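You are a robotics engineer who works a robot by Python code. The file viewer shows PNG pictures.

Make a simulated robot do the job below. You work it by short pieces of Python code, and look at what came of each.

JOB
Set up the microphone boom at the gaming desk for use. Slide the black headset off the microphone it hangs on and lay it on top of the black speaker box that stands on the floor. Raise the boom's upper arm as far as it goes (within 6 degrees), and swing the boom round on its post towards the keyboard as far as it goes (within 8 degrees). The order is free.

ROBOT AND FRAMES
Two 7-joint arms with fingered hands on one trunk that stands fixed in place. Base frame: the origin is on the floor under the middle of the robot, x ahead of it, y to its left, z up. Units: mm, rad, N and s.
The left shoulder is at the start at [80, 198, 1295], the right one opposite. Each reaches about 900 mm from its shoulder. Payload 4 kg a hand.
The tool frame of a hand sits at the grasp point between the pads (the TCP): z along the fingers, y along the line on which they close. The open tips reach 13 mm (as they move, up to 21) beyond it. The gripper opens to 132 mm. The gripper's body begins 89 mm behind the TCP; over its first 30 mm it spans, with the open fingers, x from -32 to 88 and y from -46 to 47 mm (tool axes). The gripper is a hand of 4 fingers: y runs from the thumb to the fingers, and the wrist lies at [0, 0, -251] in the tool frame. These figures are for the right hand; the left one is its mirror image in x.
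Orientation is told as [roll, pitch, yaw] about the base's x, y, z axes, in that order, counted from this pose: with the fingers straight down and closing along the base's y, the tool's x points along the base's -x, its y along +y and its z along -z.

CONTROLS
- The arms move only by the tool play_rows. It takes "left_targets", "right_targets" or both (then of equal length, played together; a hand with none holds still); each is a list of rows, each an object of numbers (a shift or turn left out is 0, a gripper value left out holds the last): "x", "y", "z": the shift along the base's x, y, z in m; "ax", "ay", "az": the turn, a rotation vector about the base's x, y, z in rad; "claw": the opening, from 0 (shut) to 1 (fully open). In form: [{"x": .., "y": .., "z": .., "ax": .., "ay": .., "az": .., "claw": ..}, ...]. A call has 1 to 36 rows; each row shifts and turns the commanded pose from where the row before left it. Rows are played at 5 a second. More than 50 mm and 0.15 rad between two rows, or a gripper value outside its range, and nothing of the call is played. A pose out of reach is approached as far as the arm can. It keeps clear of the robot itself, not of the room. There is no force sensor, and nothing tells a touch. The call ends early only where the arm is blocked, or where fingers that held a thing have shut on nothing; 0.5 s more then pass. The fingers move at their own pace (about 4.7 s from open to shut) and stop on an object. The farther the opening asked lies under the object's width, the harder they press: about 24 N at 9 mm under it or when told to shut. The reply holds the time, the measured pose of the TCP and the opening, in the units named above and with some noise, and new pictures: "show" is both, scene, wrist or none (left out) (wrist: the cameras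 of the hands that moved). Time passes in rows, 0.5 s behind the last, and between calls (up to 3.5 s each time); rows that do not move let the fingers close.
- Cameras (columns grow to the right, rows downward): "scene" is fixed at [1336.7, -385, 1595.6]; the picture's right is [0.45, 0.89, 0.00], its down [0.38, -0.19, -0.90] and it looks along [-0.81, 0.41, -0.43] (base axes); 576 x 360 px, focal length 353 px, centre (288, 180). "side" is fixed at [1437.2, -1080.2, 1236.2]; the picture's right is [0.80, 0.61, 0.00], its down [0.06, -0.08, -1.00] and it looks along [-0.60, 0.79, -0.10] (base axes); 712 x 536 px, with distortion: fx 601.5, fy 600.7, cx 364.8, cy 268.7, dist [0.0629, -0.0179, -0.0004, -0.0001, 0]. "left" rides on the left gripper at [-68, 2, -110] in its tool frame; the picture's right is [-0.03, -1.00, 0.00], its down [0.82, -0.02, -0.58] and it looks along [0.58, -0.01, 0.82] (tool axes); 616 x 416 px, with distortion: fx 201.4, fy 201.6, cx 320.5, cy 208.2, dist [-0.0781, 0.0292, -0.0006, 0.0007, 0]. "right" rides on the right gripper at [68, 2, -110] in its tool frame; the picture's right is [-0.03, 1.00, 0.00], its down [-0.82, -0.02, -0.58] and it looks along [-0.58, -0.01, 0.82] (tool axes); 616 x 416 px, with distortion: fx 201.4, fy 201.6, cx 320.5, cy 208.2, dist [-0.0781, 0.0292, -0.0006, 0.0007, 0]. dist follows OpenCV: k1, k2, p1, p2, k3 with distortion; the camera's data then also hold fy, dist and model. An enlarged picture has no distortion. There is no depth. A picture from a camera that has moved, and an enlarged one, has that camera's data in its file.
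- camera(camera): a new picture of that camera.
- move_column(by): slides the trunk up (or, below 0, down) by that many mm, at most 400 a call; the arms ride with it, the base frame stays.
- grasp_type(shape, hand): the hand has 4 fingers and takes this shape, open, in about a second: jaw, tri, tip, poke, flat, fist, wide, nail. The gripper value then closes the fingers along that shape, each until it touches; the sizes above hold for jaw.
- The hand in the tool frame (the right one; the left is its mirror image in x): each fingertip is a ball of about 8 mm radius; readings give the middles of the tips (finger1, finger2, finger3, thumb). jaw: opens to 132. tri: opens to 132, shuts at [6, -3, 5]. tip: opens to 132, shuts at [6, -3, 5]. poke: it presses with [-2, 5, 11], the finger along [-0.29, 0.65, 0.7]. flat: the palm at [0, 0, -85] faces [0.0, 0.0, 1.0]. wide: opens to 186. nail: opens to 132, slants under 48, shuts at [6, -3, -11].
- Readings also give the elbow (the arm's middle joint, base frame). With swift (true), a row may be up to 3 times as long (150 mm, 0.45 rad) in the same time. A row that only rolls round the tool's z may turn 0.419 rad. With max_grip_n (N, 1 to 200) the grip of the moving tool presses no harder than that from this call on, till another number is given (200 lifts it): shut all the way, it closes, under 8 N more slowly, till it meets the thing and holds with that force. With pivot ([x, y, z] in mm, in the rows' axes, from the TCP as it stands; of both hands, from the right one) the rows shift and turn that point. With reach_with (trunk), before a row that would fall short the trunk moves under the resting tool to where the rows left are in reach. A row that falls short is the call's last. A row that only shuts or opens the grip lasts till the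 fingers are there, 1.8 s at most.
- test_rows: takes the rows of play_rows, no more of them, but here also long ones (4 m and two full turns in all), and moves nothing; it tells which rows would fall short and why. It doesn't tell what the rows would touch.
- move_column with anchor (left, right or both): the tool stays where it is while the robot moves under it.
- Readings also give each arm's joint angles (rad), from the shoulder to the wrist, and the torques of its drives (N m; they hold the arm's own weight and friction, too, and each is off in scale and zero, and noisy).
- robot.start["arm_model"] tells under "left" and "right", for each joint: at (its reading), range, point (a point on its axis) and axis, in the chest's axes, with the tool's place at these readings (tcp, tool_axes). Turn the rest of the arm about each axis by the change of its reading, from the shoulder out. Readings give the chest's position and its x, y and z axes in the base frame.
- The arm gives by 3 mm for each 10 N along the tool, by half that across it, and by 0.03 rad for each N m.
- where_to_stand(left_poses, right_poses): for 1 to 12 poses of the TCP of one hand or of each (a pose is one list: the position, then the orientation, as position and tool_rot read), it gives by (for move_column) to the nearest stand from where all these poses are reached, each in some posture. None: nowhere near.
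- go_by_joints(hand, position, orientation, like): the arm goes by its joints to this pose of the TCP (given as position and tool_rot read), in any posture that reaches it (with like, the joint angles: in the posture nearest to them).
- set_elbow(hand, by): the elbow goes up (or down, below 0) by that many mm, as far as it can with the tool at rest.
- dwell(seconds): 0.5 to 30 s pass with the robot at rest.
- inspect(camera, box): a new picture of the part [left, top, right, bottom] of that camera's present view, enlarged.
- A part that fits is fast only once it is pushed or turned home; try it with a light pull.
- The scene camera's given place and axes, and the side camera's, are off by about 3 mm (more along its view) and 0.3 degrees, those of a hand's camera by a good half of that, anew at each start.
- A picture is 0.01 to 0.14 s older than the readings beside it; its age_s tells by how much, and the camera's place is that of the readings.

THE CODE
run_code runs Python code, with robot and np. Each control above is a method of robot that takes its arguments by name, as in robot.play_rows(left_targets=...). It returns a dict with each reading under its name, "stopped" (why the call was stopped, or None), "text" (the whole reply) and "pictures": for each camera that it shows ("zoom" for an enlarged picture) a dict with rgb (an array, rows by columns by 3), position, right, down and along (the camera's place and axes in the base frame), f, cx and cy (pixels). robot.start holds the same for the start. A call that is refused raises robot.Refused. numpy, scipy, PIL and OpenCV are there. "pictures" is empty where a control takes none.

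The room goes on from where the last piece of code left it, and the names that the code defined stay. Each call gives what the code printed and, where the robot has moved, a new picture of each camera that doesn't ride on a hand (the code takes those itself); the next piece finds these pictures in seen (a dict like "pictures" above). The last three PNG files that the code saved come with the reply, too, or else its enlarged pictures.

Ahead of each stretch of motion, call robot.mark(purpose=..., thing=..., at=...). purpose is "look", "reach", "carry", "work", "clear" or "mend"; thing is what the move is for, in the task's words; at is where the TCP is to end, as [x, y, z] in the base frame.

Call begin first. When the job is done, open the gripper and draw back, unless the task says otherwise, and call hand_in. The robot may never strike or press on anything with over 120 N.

Request:
begin()

```text
The code runs in /workdir/runs/start0.
time: 0.0
left_position: [680.6, 197.9, 1169.4]
left_tool_rot: [0.001, 0.002, 0.0]
left_gripper_width: 131.9
left_shape: jaw
left_fingertips: [[-17.9, 74.0, 5.9], [17.9, 73.7, 5.7], [18.0, -74.0, 4.8], [-18.2, -74.2, 4.7]]
left_joint angles: [0.0, 1.21, 0.682, 0.127, 1.984, 2.71, -2.728]
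left_joint torques: [0.04, 26.08, 15.19, 7.77, 0.19, 0.05, 0.01]
left_elbow: [383.4, 197.9, 1325.5]
right_position: [681.9, -198.0, 1103.3]
right_tool_rot: [-0.001, 0.0, 0.0]
right_gripper_width: 131.7
right_shape: jaw
right_fingertips: [[17.4, 73.8, 5.0], [-18.8, 73.5, 5.2], [-17.8, -73.6, 4.7], [17.4, -74.3, 5.4]]
right_joint angles: [0.0, 1.019, 0.557, 0.49, 1.836, 2.871, 0.265]
right_joint torques: [0.36, 21.03, 10.9, 5.87, 0.18, 0.54, 0.0]
right_elbow: [391.7, -194.8, 1243.3]
trunk travel left (down, up): [-705.0, 135.0]
chest position: [5.3, -0.5, 1294.7]
chest axes: [[1.0, 0.0, -0.0041], [0.0, 1.0, 0.0], [0.0041, 0.0, 1.0]]
at 0 s; pictures: scene, side
```

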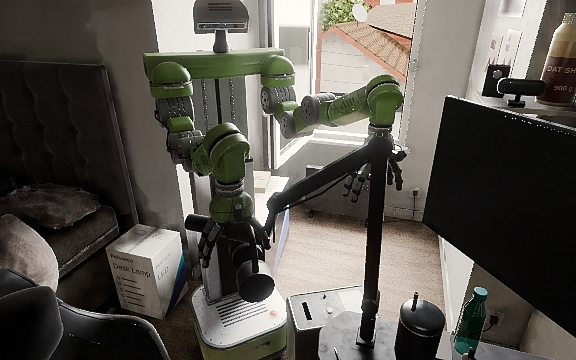

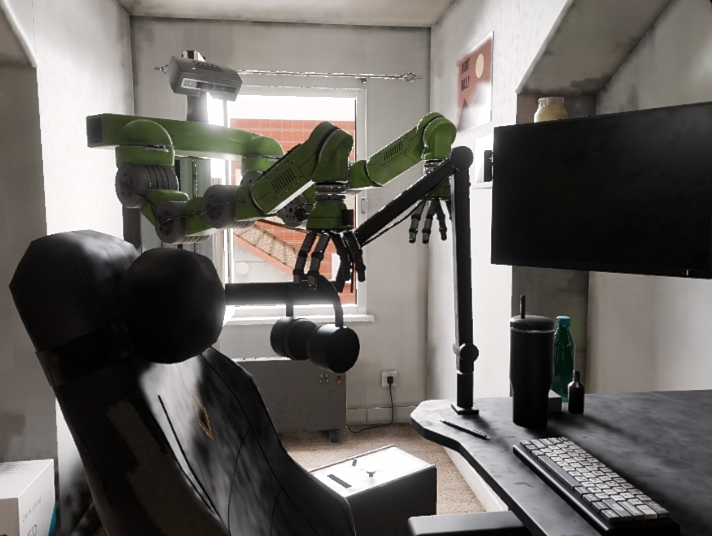

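```python
from PIL import Image
import cv2, json
print(robot.start.keys())
print({k:v for k,v in robot.start.items() if k not in ('pictures','text')})
def save(p,name,g=1.0,s=1):
    a=p['rgb'] if isinstance(p,dict) else p
    a=(255*(a/255.)**g).astype(np.uint8)
    im=Image.fromarray(a)
    if s!=1: im=im.resize((int(im.width*s),int(im.height*s)),Image.LANCZOS)
    im.save(name)
z1=robot.inspect(camera='side',box=[200,190,420,400])['pictures']['zoom']
z2=robot.inspect(camera='scene',box=[160,170,340,320])['pictures']['zoom']
print({k:v for k,v in z1.items() if k!='rgb'},z1['rgb'].shape)
save(z1,'a.png',.6);save(z2,'b.png',.6)
```

```text
dict_keys(['stopped', 'text', 'time', 'left_position', 'left_tool_rot', 'left_gripper_width', 'left_shape', 'left_fingertips', 'left_joint angles', 'left_joint torques', 'left_elbow', 'right_position', 'right_tool_rot', 'right_gripper_width', 'right_shape', 'right_fingertips', 'right_joint angles', 'right_joint torques', 'right_elbow', 'trunk travel left (down, up)', 'chest position', 'chest axes', 'pictures', 'arm_model'])
{'stopped': None, 'time': 0.0, 'left_position': [680.6, 197.9, 1169.4], 'left_tool_rot': [0.001, 0.002, 0.0], 'left_gripper_width': 131.9, 'left_shape': 'jaw', 'left_fingertips': [[-17.9, 74.0, 5.9], [17.9, 73.7, 5.7], [18.0, -74.0, 4.8], [-18.2, -74.2, 4.7]], 'left_joint angles': [0.0, 1.21, 0.682, 0.127, 1.984, 2.71, -2.728], 'left_joint torques': [0.04, 26.08, 15.19, 7.77, 0.19, 0.05, 0.01], 'left_elbow': [383.4, 197.9, 1325.5], 'right_position': [681.9, -198.0, 1103.3], 'right_tool_rot': [-0.001, 0.0, 0.0], 'right_gripper_width': 131.7, 'right_shape': 'jaw', 'right_fingertips': [[17.4, 73.8, 5.0], [-18.8, 73.5, 5.2], [-17.8, -73.6, 4.7], [17.4, -74.3, 5.4]], 'right_joint angles': [0.0, 1.019, 0.557, 0.49, 1.836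, 2.871, 0.265], 'right_joint torques': [0.36, 21.03, 10.9, 5.87, 0.18, 0.54, 0.0], 'right_elbow': [391.7, -194.8, 1243.3], 'trunk travel left (down, up)': [-705.0, 135.0], 'chest position': [5.3, -0.5, 1294.7], 'chest axes': [[1.0, 0.0, -0.0041], [0.0, 1.0, 0.0], [0.0041, 0.0, 1.0]], 'arm_model': {'left': {'at': [0.0, 1.20882, 0.68312, 0.12741, 1.98409, 2.70997, -2.72812], 'range': [[-1.8675, 1.8675], [-1.15192, 2.16421], [-0.45379, 1.65806], [0.03491, 2.56563], [-2.86234, 2.86234], [-2.86234, 2.86234], [-3.00197, 3.00197]], 'point': [[74.2, 197.6, 100.5], [74.7, 197.6, 0.5], [232.0, 197.5, -58.4], [379.6, 197.5, 29.4], [483.1, 197.5, 39.8], [669.7, 197.5, 130.5], [670.2, 197.5, 60.5]], 'axis': [[-0.0041, 0.0, 1.0], [-0.0001, -1.0, 0.0], [-0.0001, -1.0, 0.0], [-0.0001, -1.0, 0.0], [-0.8993, 0.0, -0.4374], [-0.7966, 0.3478, 0.4944], [-0.0072, 0.0002, 1.0]], 'slides': [False, False, False, False, False, False, False], 'tcp': [671.5, 197.5, -120.8], 'tool_axes': [[-1.0, -0.0002, -0.0072], [-0.0002, 1.0, -0.0002], [0.0072, -0.0002, -1.0]]}, 'right': {'at': [0.0, 1.01892, 0.55728, 0.49044, 1.83644, 2.87159, 0.26564], 'range': [[-1.8675, 1.8675], [-1.15192, 2.16421], [-0.45379, 1.65806], [0.03491, 2.56563], [-2.86234, 2.86234], [-2.86234, 2.86234], [-3.00197, 3.00197]], 'point': [[74.2, -197.5, 100.5], [74.7, -197.5, 0.5], [218.0, -197.5, -87.0], [385.6, -197.5, -49.4], [488.6, -197.5, -34.2], [670.7, -197.5, 65.2], [671.2, -197.5, -4.8]], 'axis': [[0.0041, 0.0, -1.0], [0.0, -1.0, 0.0], [0.0, -1.0, 0.0], [0.0, -1.0, 0.0], [0.8776, 0.0, 0.4793], [0.8395, 0.2273, -0.4936], [0.0077, 0.0004, -1.0]], 'slides': [False, False, False, False, False, False, False], 'tcp': [672.6, -197.4, -186.1], 'tool_axes': [[-1.0, 0.0003, -0.0077], [0.0003, 1.0, 0.0004], [0.0077, 0.0004, -1.0]]}}}
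{'position': array([ 1437.2, -1080.2,  1236.2]), 'right': array([0.7953, 0.6062, 0.    ]), 'down': array([ 0.0594, -0.0779, -0.9952]), 'along': array([-0.6033,  0.7915, -0.098 ]), 'f': 1545.2, 'cx': 495.7, 'cy': 202.0, 'age_s': 0.105} (539, 712, 3)
at 0 s; pictures: a.png, b.png
```

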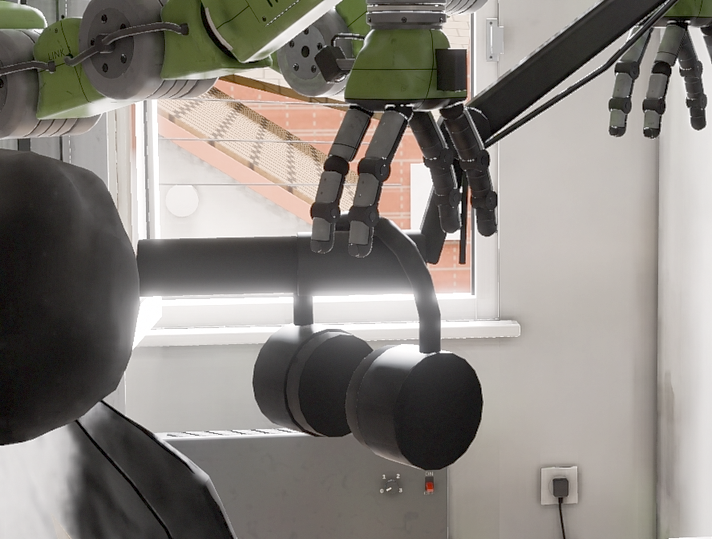

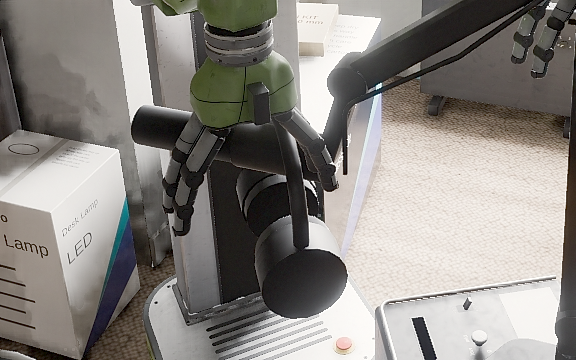

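```python
pr=robot.camera(camera='right')['pictures']['right']
pl=robot.camera(camera='left')['pictures']['left']
print({k:v for k,v in pr.items() if k!='rgb'})
print({k:v for k,v in pl.items() if k!='rgb'})
save(pr,'a.png',.6,2);save(pl,'b.png',.6,2)
S0=robot.start['pictures']
print({k:v for k,v in S0['side'].items() if k!='rgb'})
print({k:v for k,v in S0['scene'].items() if k!='rgb'})
save(S0['scene'],'c.png',.6,2.5)
```

```text
{'position': array([ 612.6, -196. , 1213.1]), 'right': array([ 2.520e-02,  9.997e-01, -2.000e-04]), 'down': array([ 0.8163, -0.0205,  0.5772]), 'along': array([ 0.577 , -0.0147, -0.8166]), 'f': 201.4, 'cx': 320.5, 'cy': 208.2, 'fy': 201.6, 'dist': array([-0.0781,  0.0292, -0.0006,  0.0007,  0.    ]), 'model': 'radial', 'age_s': 0.036}
{'position': array([ 748.8,  199.6, 1277.8]), 'right': array([ 2.600e-02, -9.997e-01,  7.000e-04]), 'down': array([-0.8152, -0.0208,  0.5788]), 'along': array([-0.5786, -0.0157, -0.8154]), 'f': 201.4, 'cx': 320.5, 'cy': 208.2, 'fy': 201.6, 'dist': array([-0.0781,  0.0292, -0.0006,  0.0007,  0.    ]), 'model': 'radial', 'age_s': 0.032}
{'position': array([ 1437.2, -1080.2,  1236.2]), 'right': array([0.7953, 0.6062, 0.    ]), 'down': array([ 0.0594, -0.0779, -0.9952]), 'along': array([-0.6033,  0.7915, -0.098 ]), 'f': 601.5, 'cx': 364.8, 'cy': 268.7, 'fy': 600.7, 'dist': array([ 0.0629, -0.0179, -0.0004, -0.0001,  0.    ]), 'model': 'radial', 'age_s': 0.105}
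{'position': array([1336.7, -385. , 1595.6]), 'right': array([0.4504, 0.8928, 0.    ]), 'down': array([ 0.3833, -0.1934, -0.9032]), 'along': array([-0.8064,  0.4068, -0.4293]), 'f': 352.8, 'cx': 288.0, 'cy': 180.0, 'age_s': 0.07}
at 0 s; pictures: a.png, b.png, c.png
```

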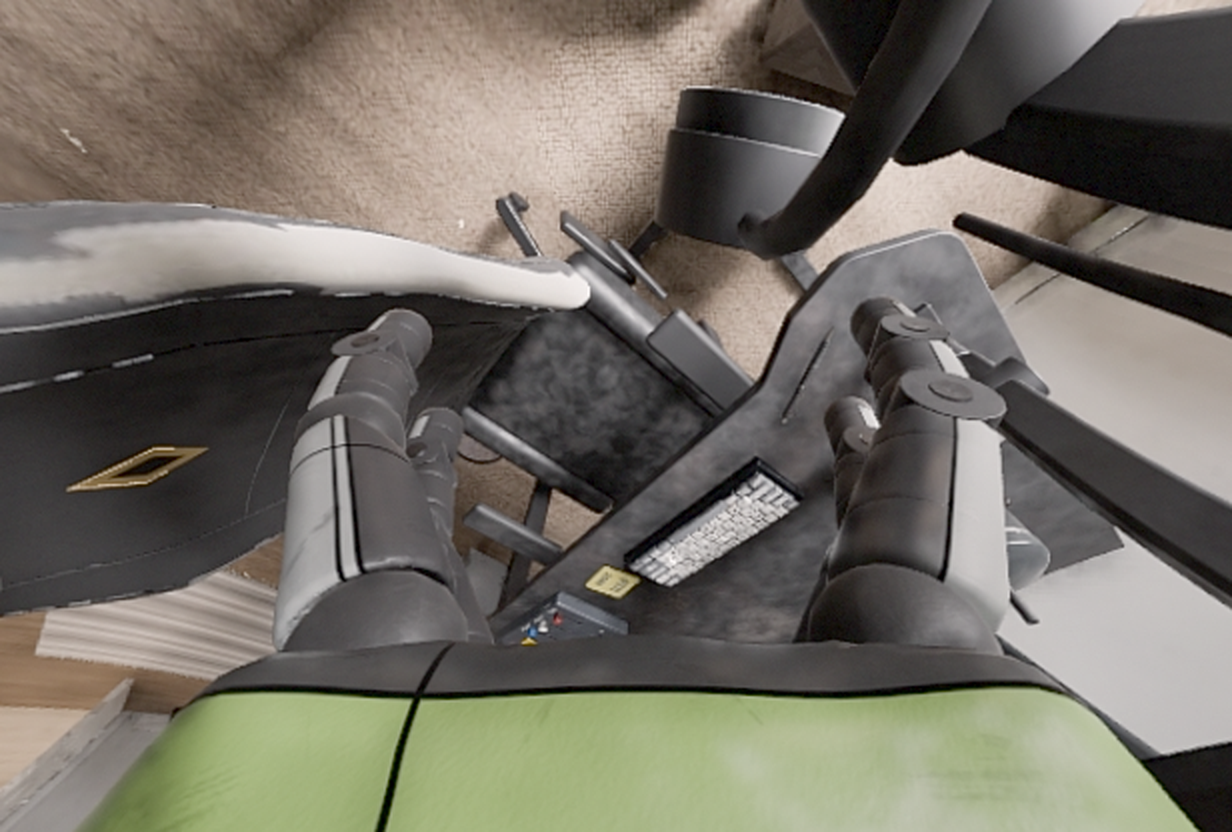

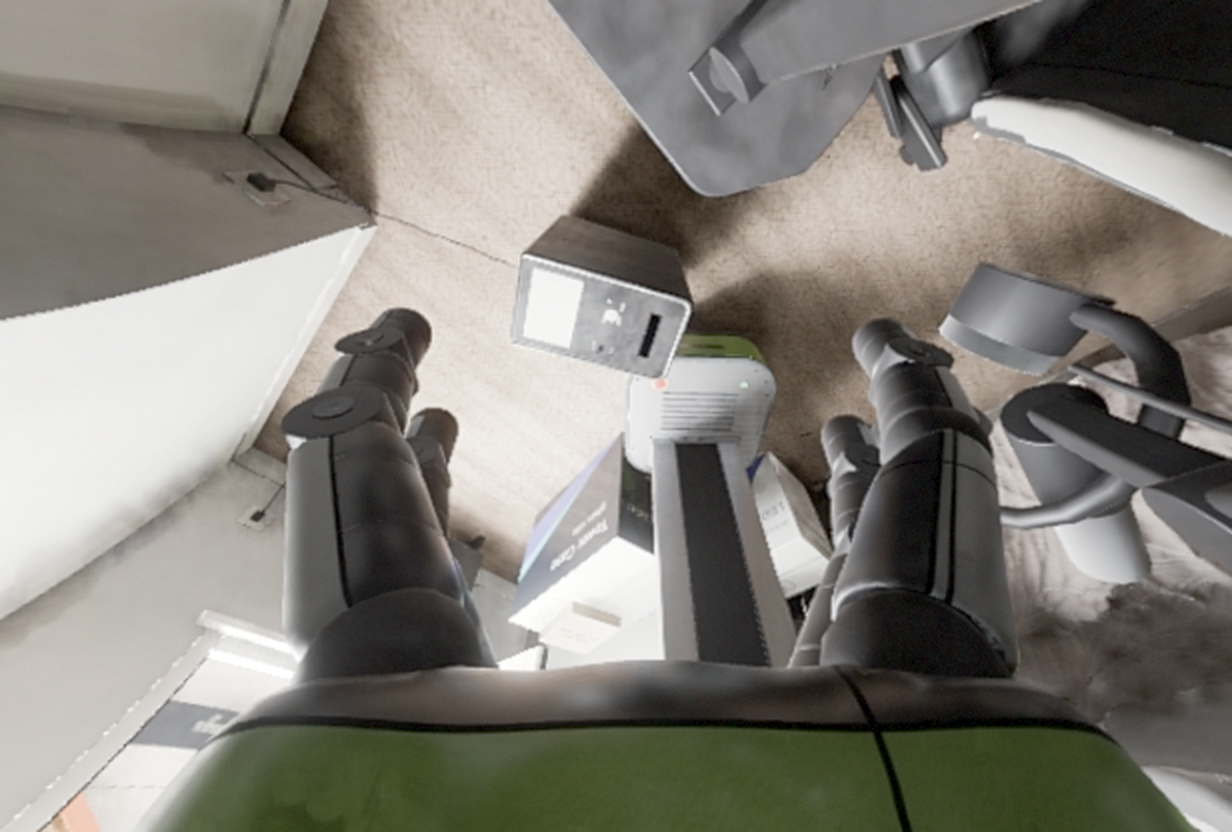

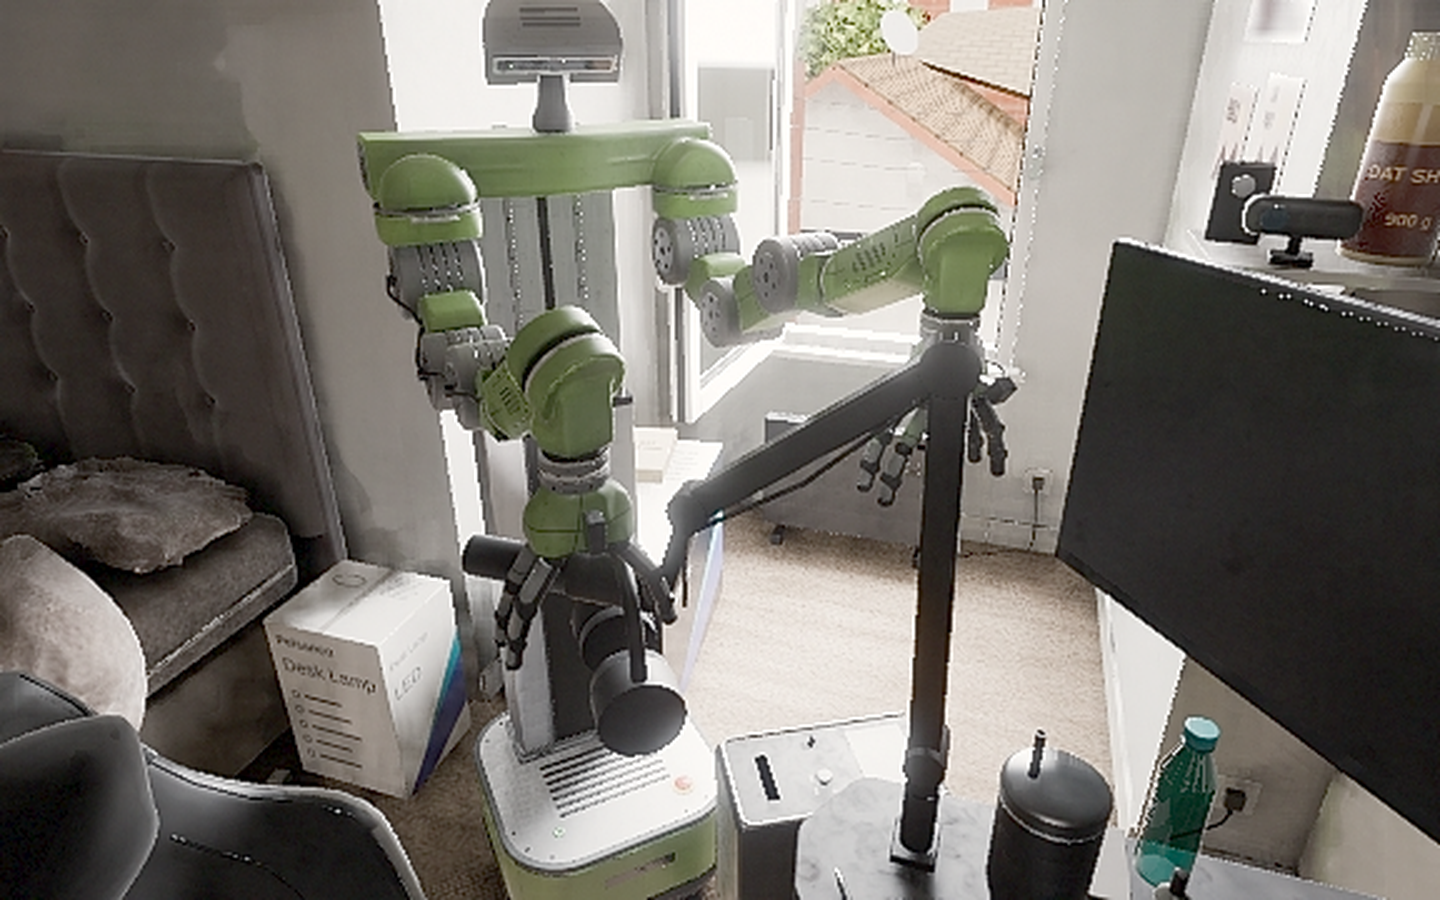

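```python
def zoom(cam,box): return robot.inspect(camera=cam,box=box)['pictures']['zoom']
zb1=zoom('side',[290,425,450,536]); zb2=zoom('scene',[275,275,385,360]); zb3=zoom('left',[240,95,370,200])
save(zb1,'a.png',.8,1.5);save(zb2,'b.png',.8,2);save(zb3,'c.png',.8,2)
for z in (zb1,zb2,zb3): print({k:v for k,v in z.items() if k!='rgb'},z['rgb'].shape)
```

```text
{'position': array([ 1437.2, -1080.2,  1236.2]), 'right': array([0.7953, 0.6062, 0.    ]), 'down': array([ 0.0594, -0.0779, -0.9952]), 'along': array([-0.6033,  0.7915, -0.098 ]), 'f': 2690.0, 'cx': 332.9, 'cy': -670.8, 'age_s': 0.105} (539, 712, 3)
{'position': array([1336.7, -385. , 1595.6]), 'right': array([0.4504, 0.8928, 0.    ]), 'down': array([ 0.3833, -0.1934, -0.9032]), 'along': array([-0.8064,  0.4068, -0.4293]), 'f': 1494.1, 'cx': 110.1, 'cy': -402.4, 'age_s': 0.07} (360, 576, 3)
{'position': array([ 748.8,  199.6, 1277.8]), 'right': array([ 2.600e-02, -9.997e-01,  7.000e-04]), 'down': array([-0.8152, -0.0208,  0.5788]), 'along': array([-0.5786, -0.0157, -0.8154]), 'f': 773.8, 'cx': 370.3, 'cy': 448.3, 'age_s': 0.032} (417, 616, 3)
at 0 s; pictures: a.png, b.png, c.png
```

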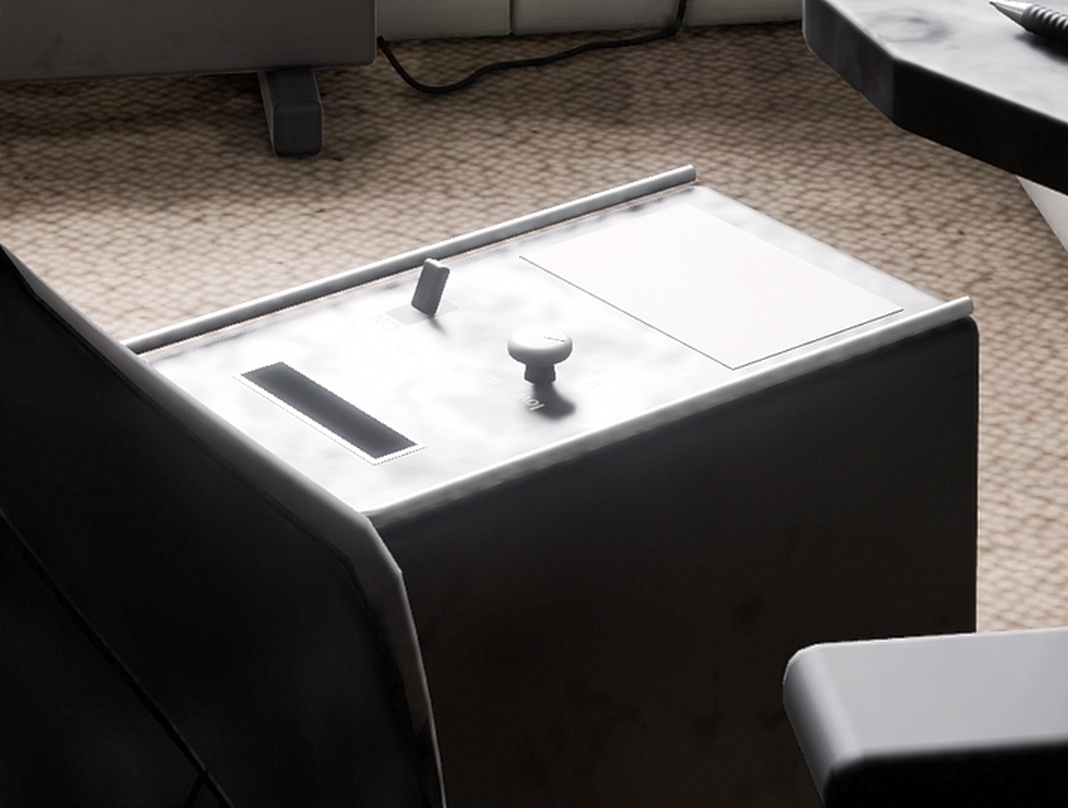

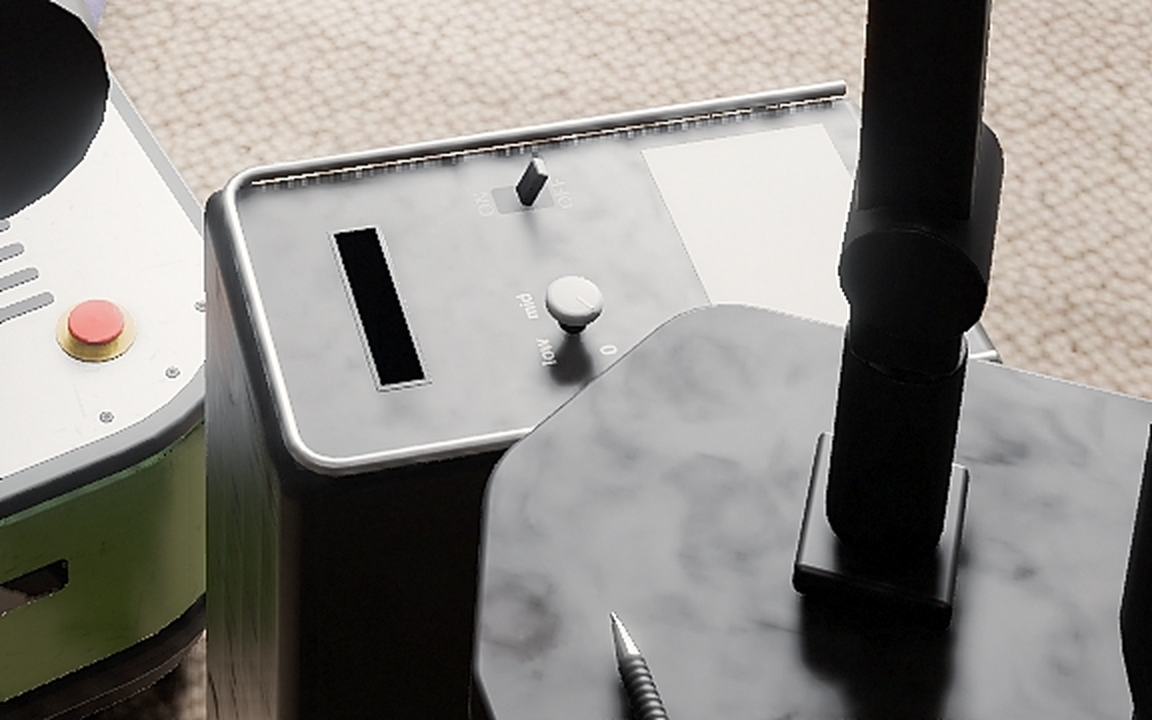

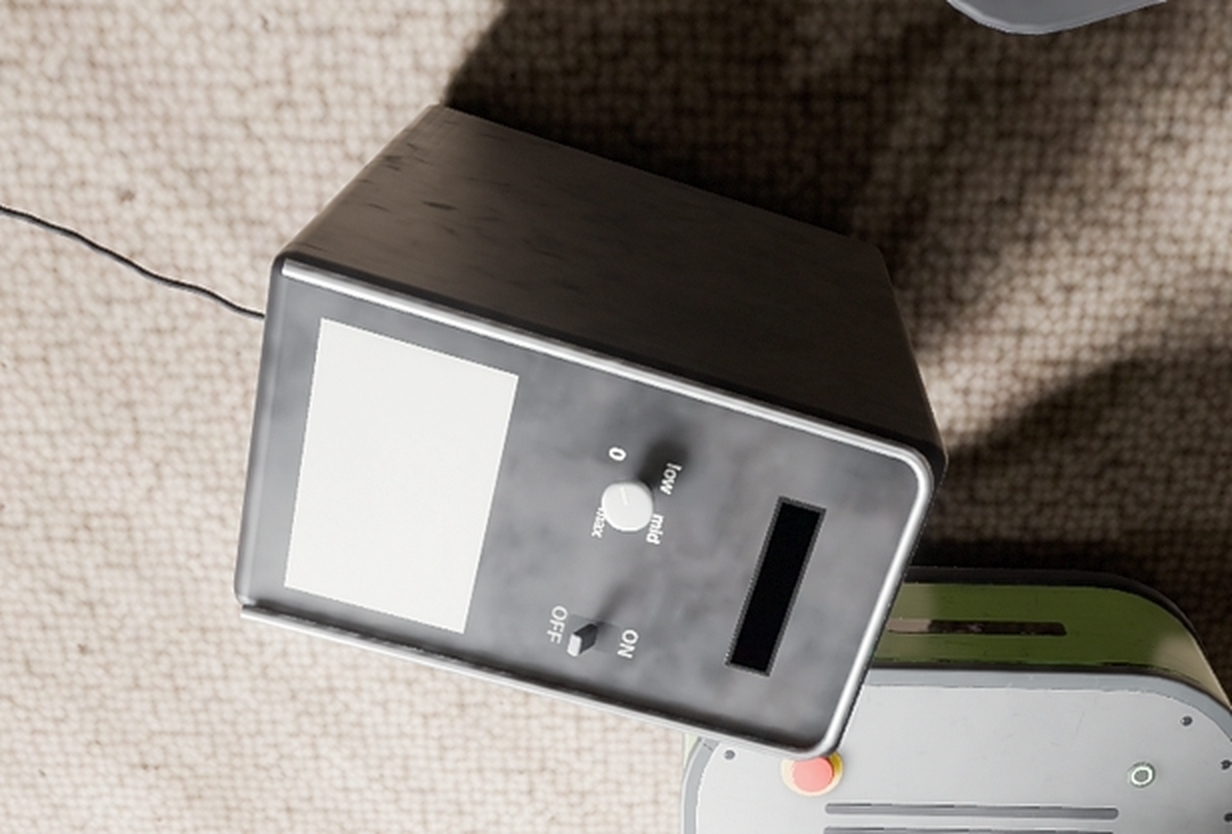

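```python
np.set_printoptions(precision=3,suppress=True,linewidth=160)
def ray(p,u,v):
    if 'dist' in p and p.get('dist') is not None:
        K=np.array([[p['f'],0,p['cx']],[0,p.get('fy',p['f']),p['cy']],[0,0,1.]])
        x,y=cv2.undistortPointsIter(np.array([[[u,v]]],float),K,np.array(p['dist'],float),None,None,(3,100,1e-9))[0,0]
    else: x,y=(u-p['cx'])/p['f'],(v-p['cy'])/p['f']
    d=np.array(p['along'])+x*np.array(p['right'])+y*np.array(p['down'])
    return np.array(p['position'],float),d/np.linalg.norm(d)
def proj(p,P):
    P=np.atleast_2d(np.array(P,float))-p['position']
    c=np.stack([P@p['right'],P@p['down'],P@p['along']],1)
    x,y=c[:,0]/c[:,2],c[:,1]/c[:,2]
    if p.get('dist') is not None:
        k1,k2,p1,p2,k3=p['dist'];r=x*x+y*y;k=1+k1*r+k2*r*r+k3*r**3
        x,y=x*k+2*p1*x*y+p2*(r+2*x*x),y*k+p1*(r+2*y*y)+2*p2*x*y
    return np.stack([x*p['f']+p['cx'],y*p.get('fy',p['f'])+p['cy']],1)
def tri(*obs):
    A=np.zeros((3,3));b=np.zeros(3);R=[ray(*o) for o in obs]
    for o,d in R:
        M=np.eye(3)-np.outer(d,d);A+=M;b+=M@o
    P=np.linalg.solve(A,b)
    return P,[round(float(np.linalg.norm(np.cross(P-o,d))),1) for o,d in R]
def onz(p,u,v,z):
    o,d=ray(p,u,v);return o+d*(z-o[2])/d[2]
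print('label',tri((zb1,520/1.5,257/1.5),(zb2,642/2,151/2),(zb3,464/2,633/2)))
print('label',tri((zb1,686/1.5,204/1.5),(zb2,822/2,124/2),(zb3,285/2,585/2)))
print('label',tri((zb1,732/1.5,369/1.5),(zb3,518/2,375/2)))
print('label',tri((zb1,902/1.5,309/1.5),(zb3,321/2,319/2)))
print('knob',tri((zb1,540/1.5,338/1.5),(zb2,574/2,295/2),(zb3,627/2,507/2)))
print('toggle',tri((zb1,437/1.5,261/1.5),(zb2,539/2,163/2),(zb3,574/2,645/2)))
print('disp',tri((zb1,376/1.5,463/1.5),(zb2,378/2,390/2),(zb3,826/2,507/2)))
print('rail end',tri((zb1,693/1.5,173/1.5),(zb2,844/2,88/2),(zb3,243/2,610/2)))
print('rail end',tri((zb1,970/1.5,304/1.5),(zb3,283/2,268/2)))
zc1=zoom('side',[330,130,500,300]); zc2=zoom('scene',[250,120,410,250]); zc3=zoom('side',[400,300,600,460])
save(zc1,'a.png',.5,2);save(zc2,'b.png',.5,2);save(zc3,'c.png',.5,2)
```

```text
label (array([362.892, 347.741, 476.063]), [2.1, 6.2, 4.2])
label (array([388.814, 444.634, 475.621]), [2.6, 6.0, 3.6])
label (array([505.629, 306.579, 478.253]), [0.2, 0.2])
label (array([530.922, 403.785, 477.856]), [0.4, 0.4])
knob (array([445.384, 252.519, 493.482]), [2.1, 5.2, 3.1])
toggle (array([365.859, 282.756, 496.967]), [2.3, 4.9, 2.6])
disp (array([441.246, 146.451, 477.313]), [2.1, 4.6, 2.5])
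rail end (array([375.515, 468.961, 479.822]), [2.3, 6.0, 3.9])
rail end (array([556.389, 418.462, 481.894]), [1.0, 1.0])
at 0 s; pictures: a.png, b.png, c.png
```

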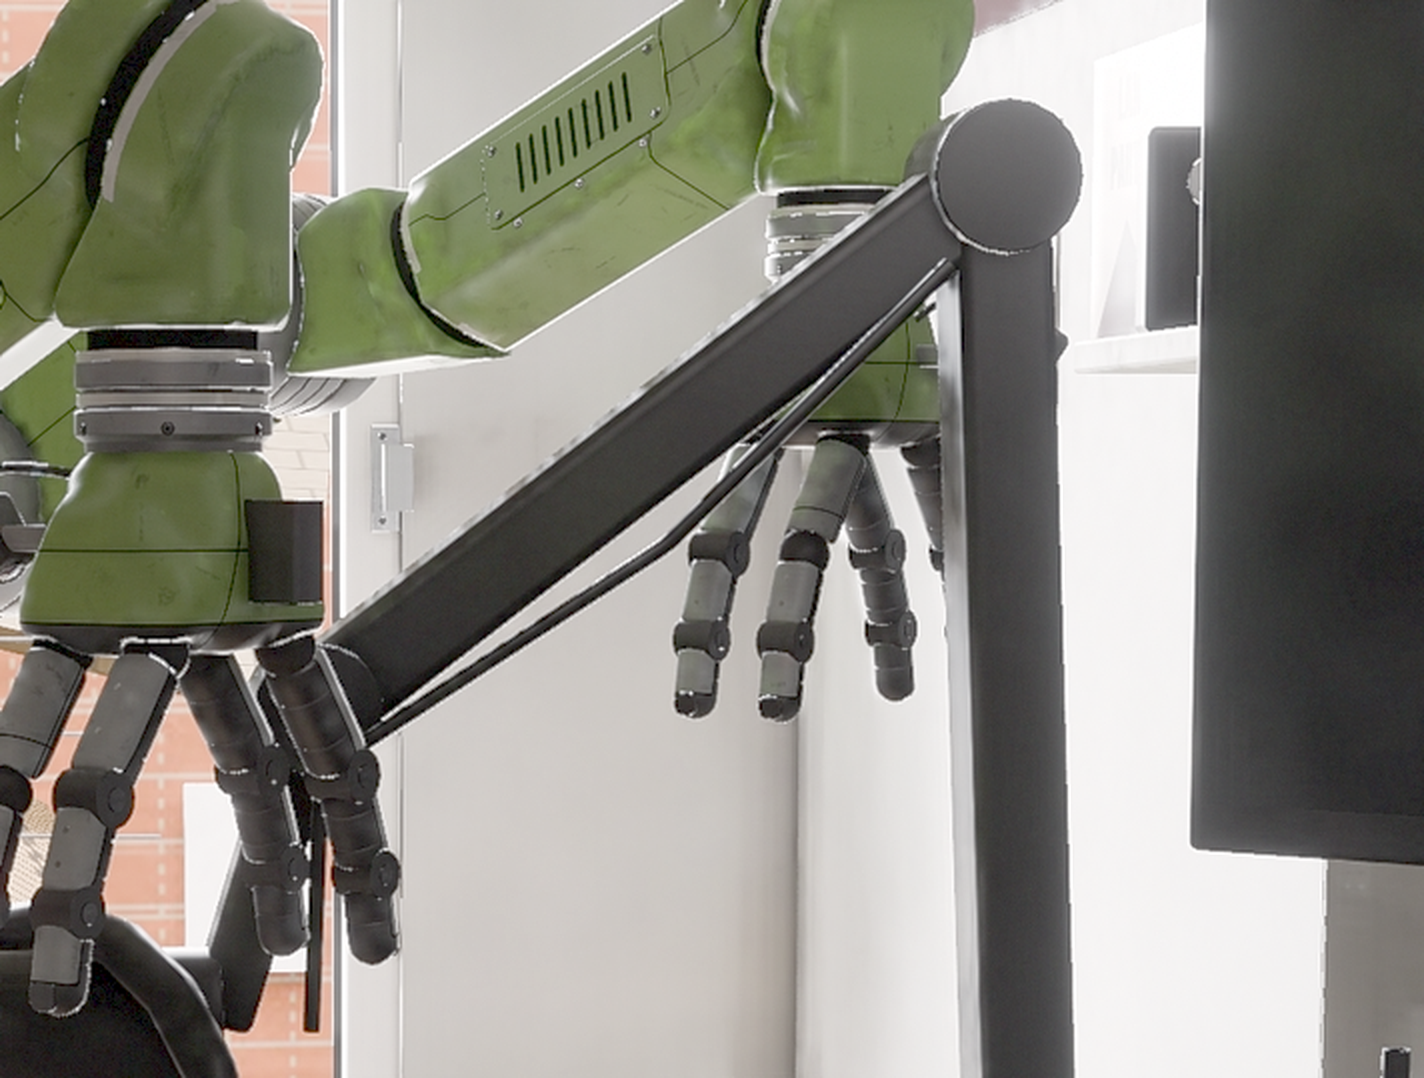

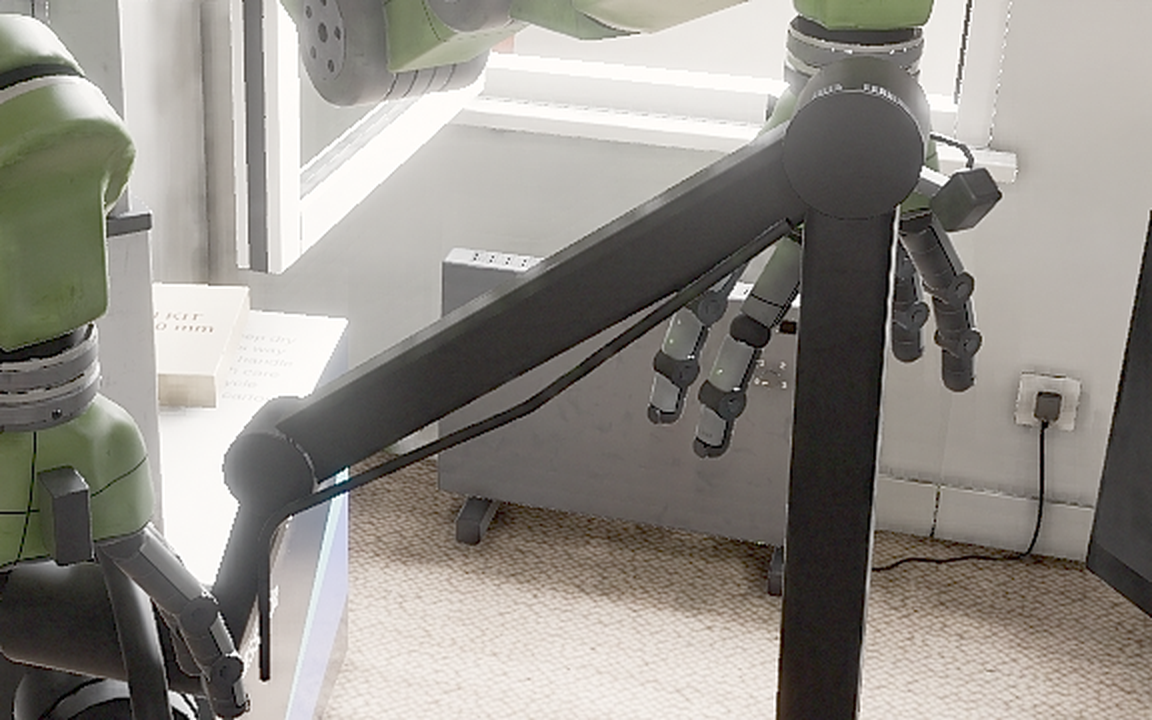

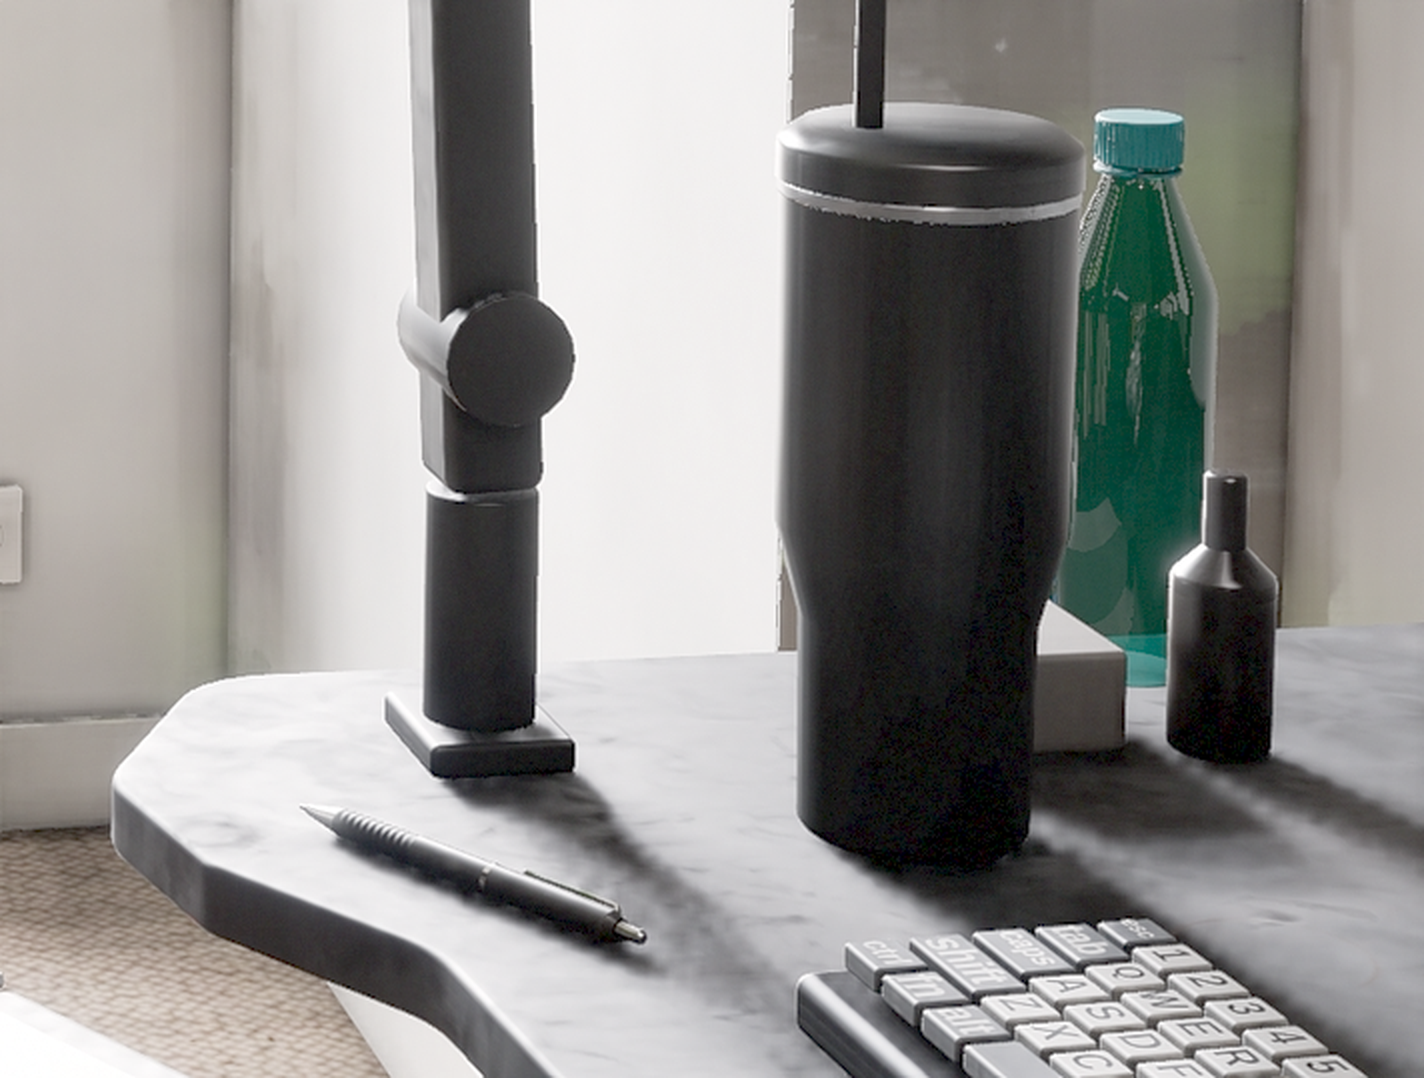

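```python
print('elbow face',tri((zc1,1009/2,175/2),(zc2,853/2,154/2)))
print('cable end',tri((zc1,312/2,1030/2),(zc2,265/2,679/2),(pr,957/2,221/2),(pl,1070/2,369/2)))
print('cable kink',tri((zc1,668/2,545/2),(zc2,530/2,407/2)))
print('low face',tri((zc3,511/2,358/2),(zb2,914/2,285/2)))
print('pen tip',tri((zc3,301/2,806/2),(zb2,613/2,613/2)))
print('plate',tri((zc3,433/2,748/2),(zb2,796/2,572/2)))
print('plate',tri((zc3,574/2,740/2),(zb2,950/2,607/2)))
print('plate',tri((zc3,387/2,694/2),(zb2,821/2,434/2),(pl,720/2,113/2)))
print('cup outer',tri((z1,439,409),(z2,305,283)))
zd1=zoom('left',[450,110,616,310]); zd2=zoom('right',[310,0,616,170]); zd3=zoom('scene',[175,195,295,310])
save(zd1,'a.png',.6,2);save(zd2,'b.png',.5,2);save(zd3,'c.png',.45,2.5)
```

```text
elbow face (array([ 808.838,   91.604, 1345.139]), [2.6, 2.6])
cable end (array([ 639.611,  -78.826, 1057.199]), [1.6, 4.8, 2.2, 2.9])
cable kink (array([ 726.744,    7.733, 1220.336]), [2.5, 2.5])
low face (array([832.086,  99.137, 919.585]), [3.3, 3.3])
pen tip (array([798.114,  24.304, 782.856]), [2.7, 2.7])
plate (array([815.346,  81.41 , 789.746]), [3.4, 3.4])
plate (array([848.324, 116.796, 789.904]), [3.1, 3.1])
plate (array([774.214, 122.149, 789.371]), [2.4, 3.5, 1.1])
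cup outer (array([ 664.533, -138.17 ,  947.885]), [2.5, 2.5])
at 0 s; pictures: a.png, b.png, c.png
```

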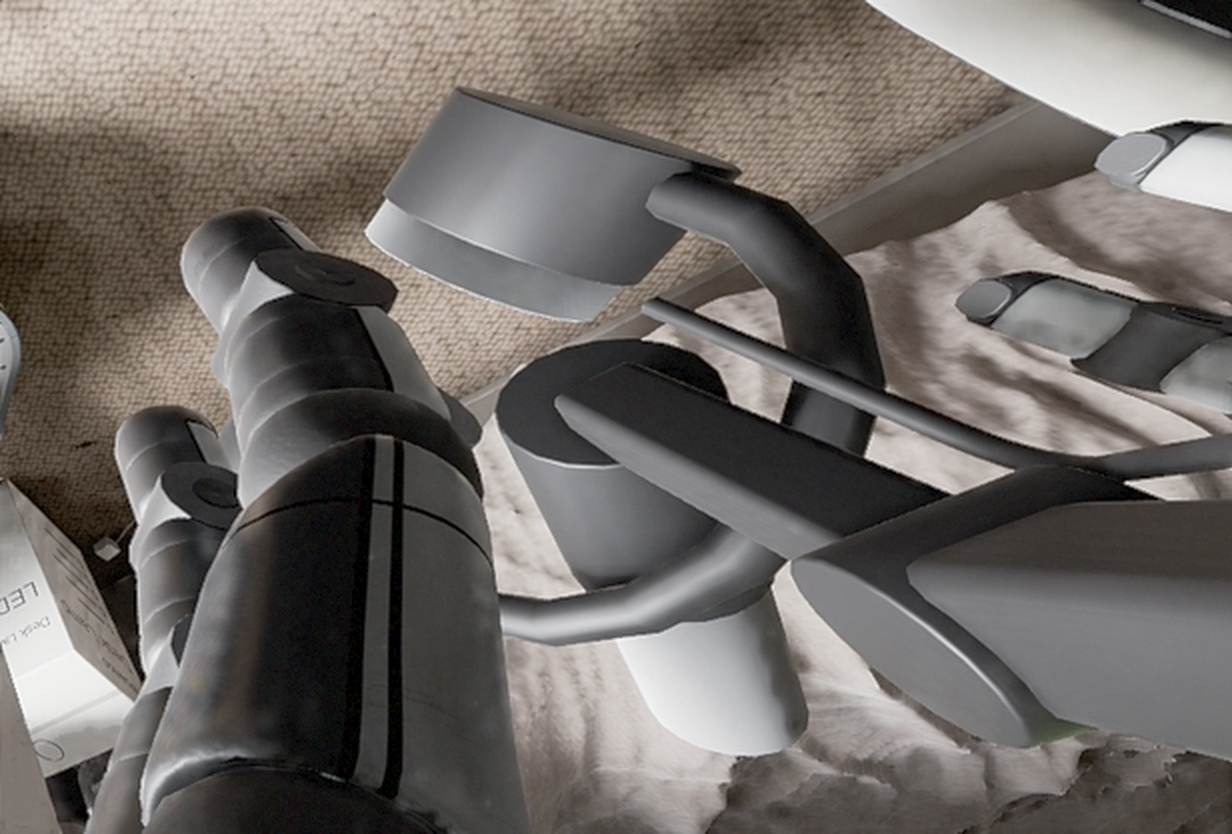

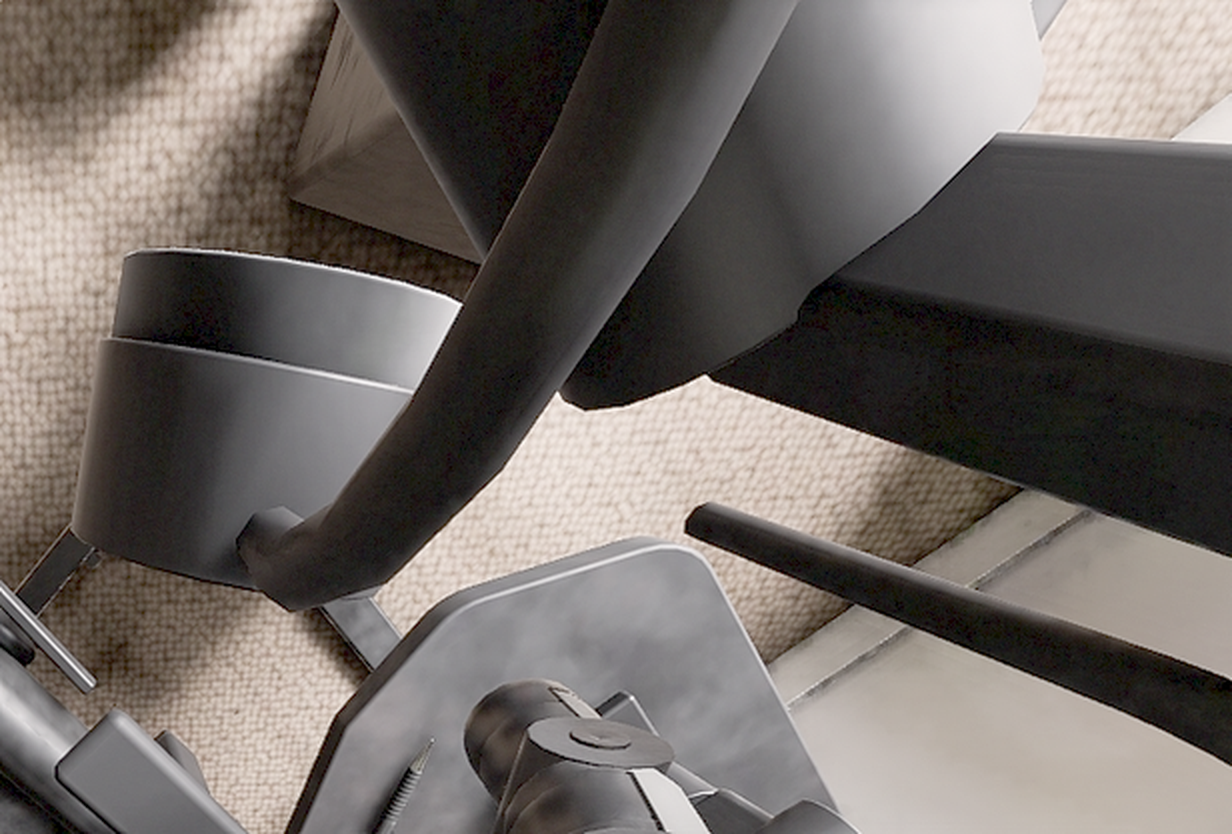

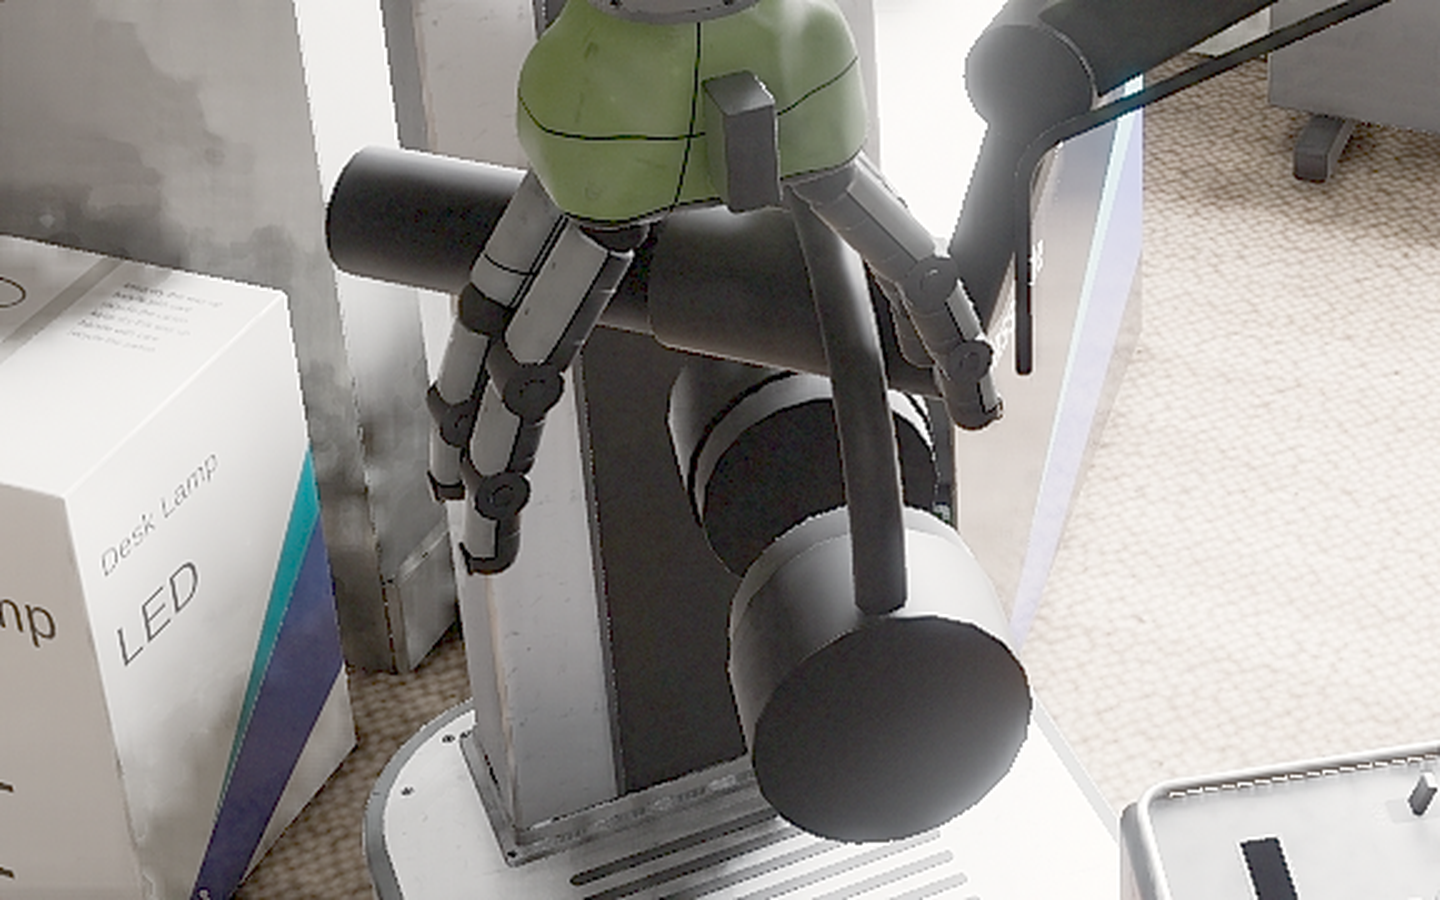

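```python
from scipy.spatial.transform import Rotation as Ro
from scipy.optimize import least_squares
R0=np.diag([-1.,1,-1])
def rpy2R(r): return Ro.from_euler('xyz',r).as_matrix()@R0
def R2rpy(R): return Ro.from_matrix(R@R0.T).as_euler('xyz')
def tips(st,h): return np.array(st[h+'_position'])+np.array(st[h+'_fingertips'])@rpy2R(st[h+'_tool_rot']).T
TL=tips(robot.start,'left');TR=tips(robot.start,'right')
print(TL,TR)
print(proj(zc1,TL)*2,proj(zc1,TR)*2,proj(zc2,TL)*2,proj(zd3,TR)*2.5,proj(z1,TR),proj(pl,TL)*2,proj(pr,TR)*2,proj(zd1,TR)*2,proj(zd1,TL)*2,sep='\n')
```

```text
[[ 698.488  271.906 1163.538]
 [ 662.689  271.606 1163.81 ]
 [ 662.59   123.905 1164.562]
 [ 698.79   123.705 1164.589]] [[ 664.5   -124.205 1098.226]
 [ 700.7   -124.505 1098.027]
 [ 699.7   -271.605 1098.674]
 [ 664.5   -272.305 1097.974]]
[[976.517 685.717]
 [897.593 682.511]
 [698.986 695.223]
 [781.686 698.166]]
[[286.042 930.946]
 [374.077 939.36 ]
 [ 59.056 983.178]
 [-31.738 976.664]]
[[947.364 369.898]
 [897.847 341.536]
 [658.147 400.275]
 [703.077 432.408]]
[[910.728 334.69 ]
 [956.046 397.374]
 [471.768 535.004]
 [438.498 468.056]]
[[451.952 223.173]
 [487.561 226.576]
 [360.141 244.3  ]
 [323.416 241.665]]
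[[403.053 330.179]
 [434.014 423.928]
 [843.422 433.762]
 [879.855 341.94 ]]
[[875.017 334.918]
 [843.938 427.437]
 [440.884 434.372]
 [406.19  345.65 ]]
[[1033.212  294.609]
 [1187.104  149.654]
 [1814.258  171.674]
 [1600.346  307.585]]
[[-734.38   232.643]
 [-667.638  423.554]
 [ 159.991  443.351]
 [ 237.397  256.973]]
at 0 s; pictures: none, as the robot has not moved
```

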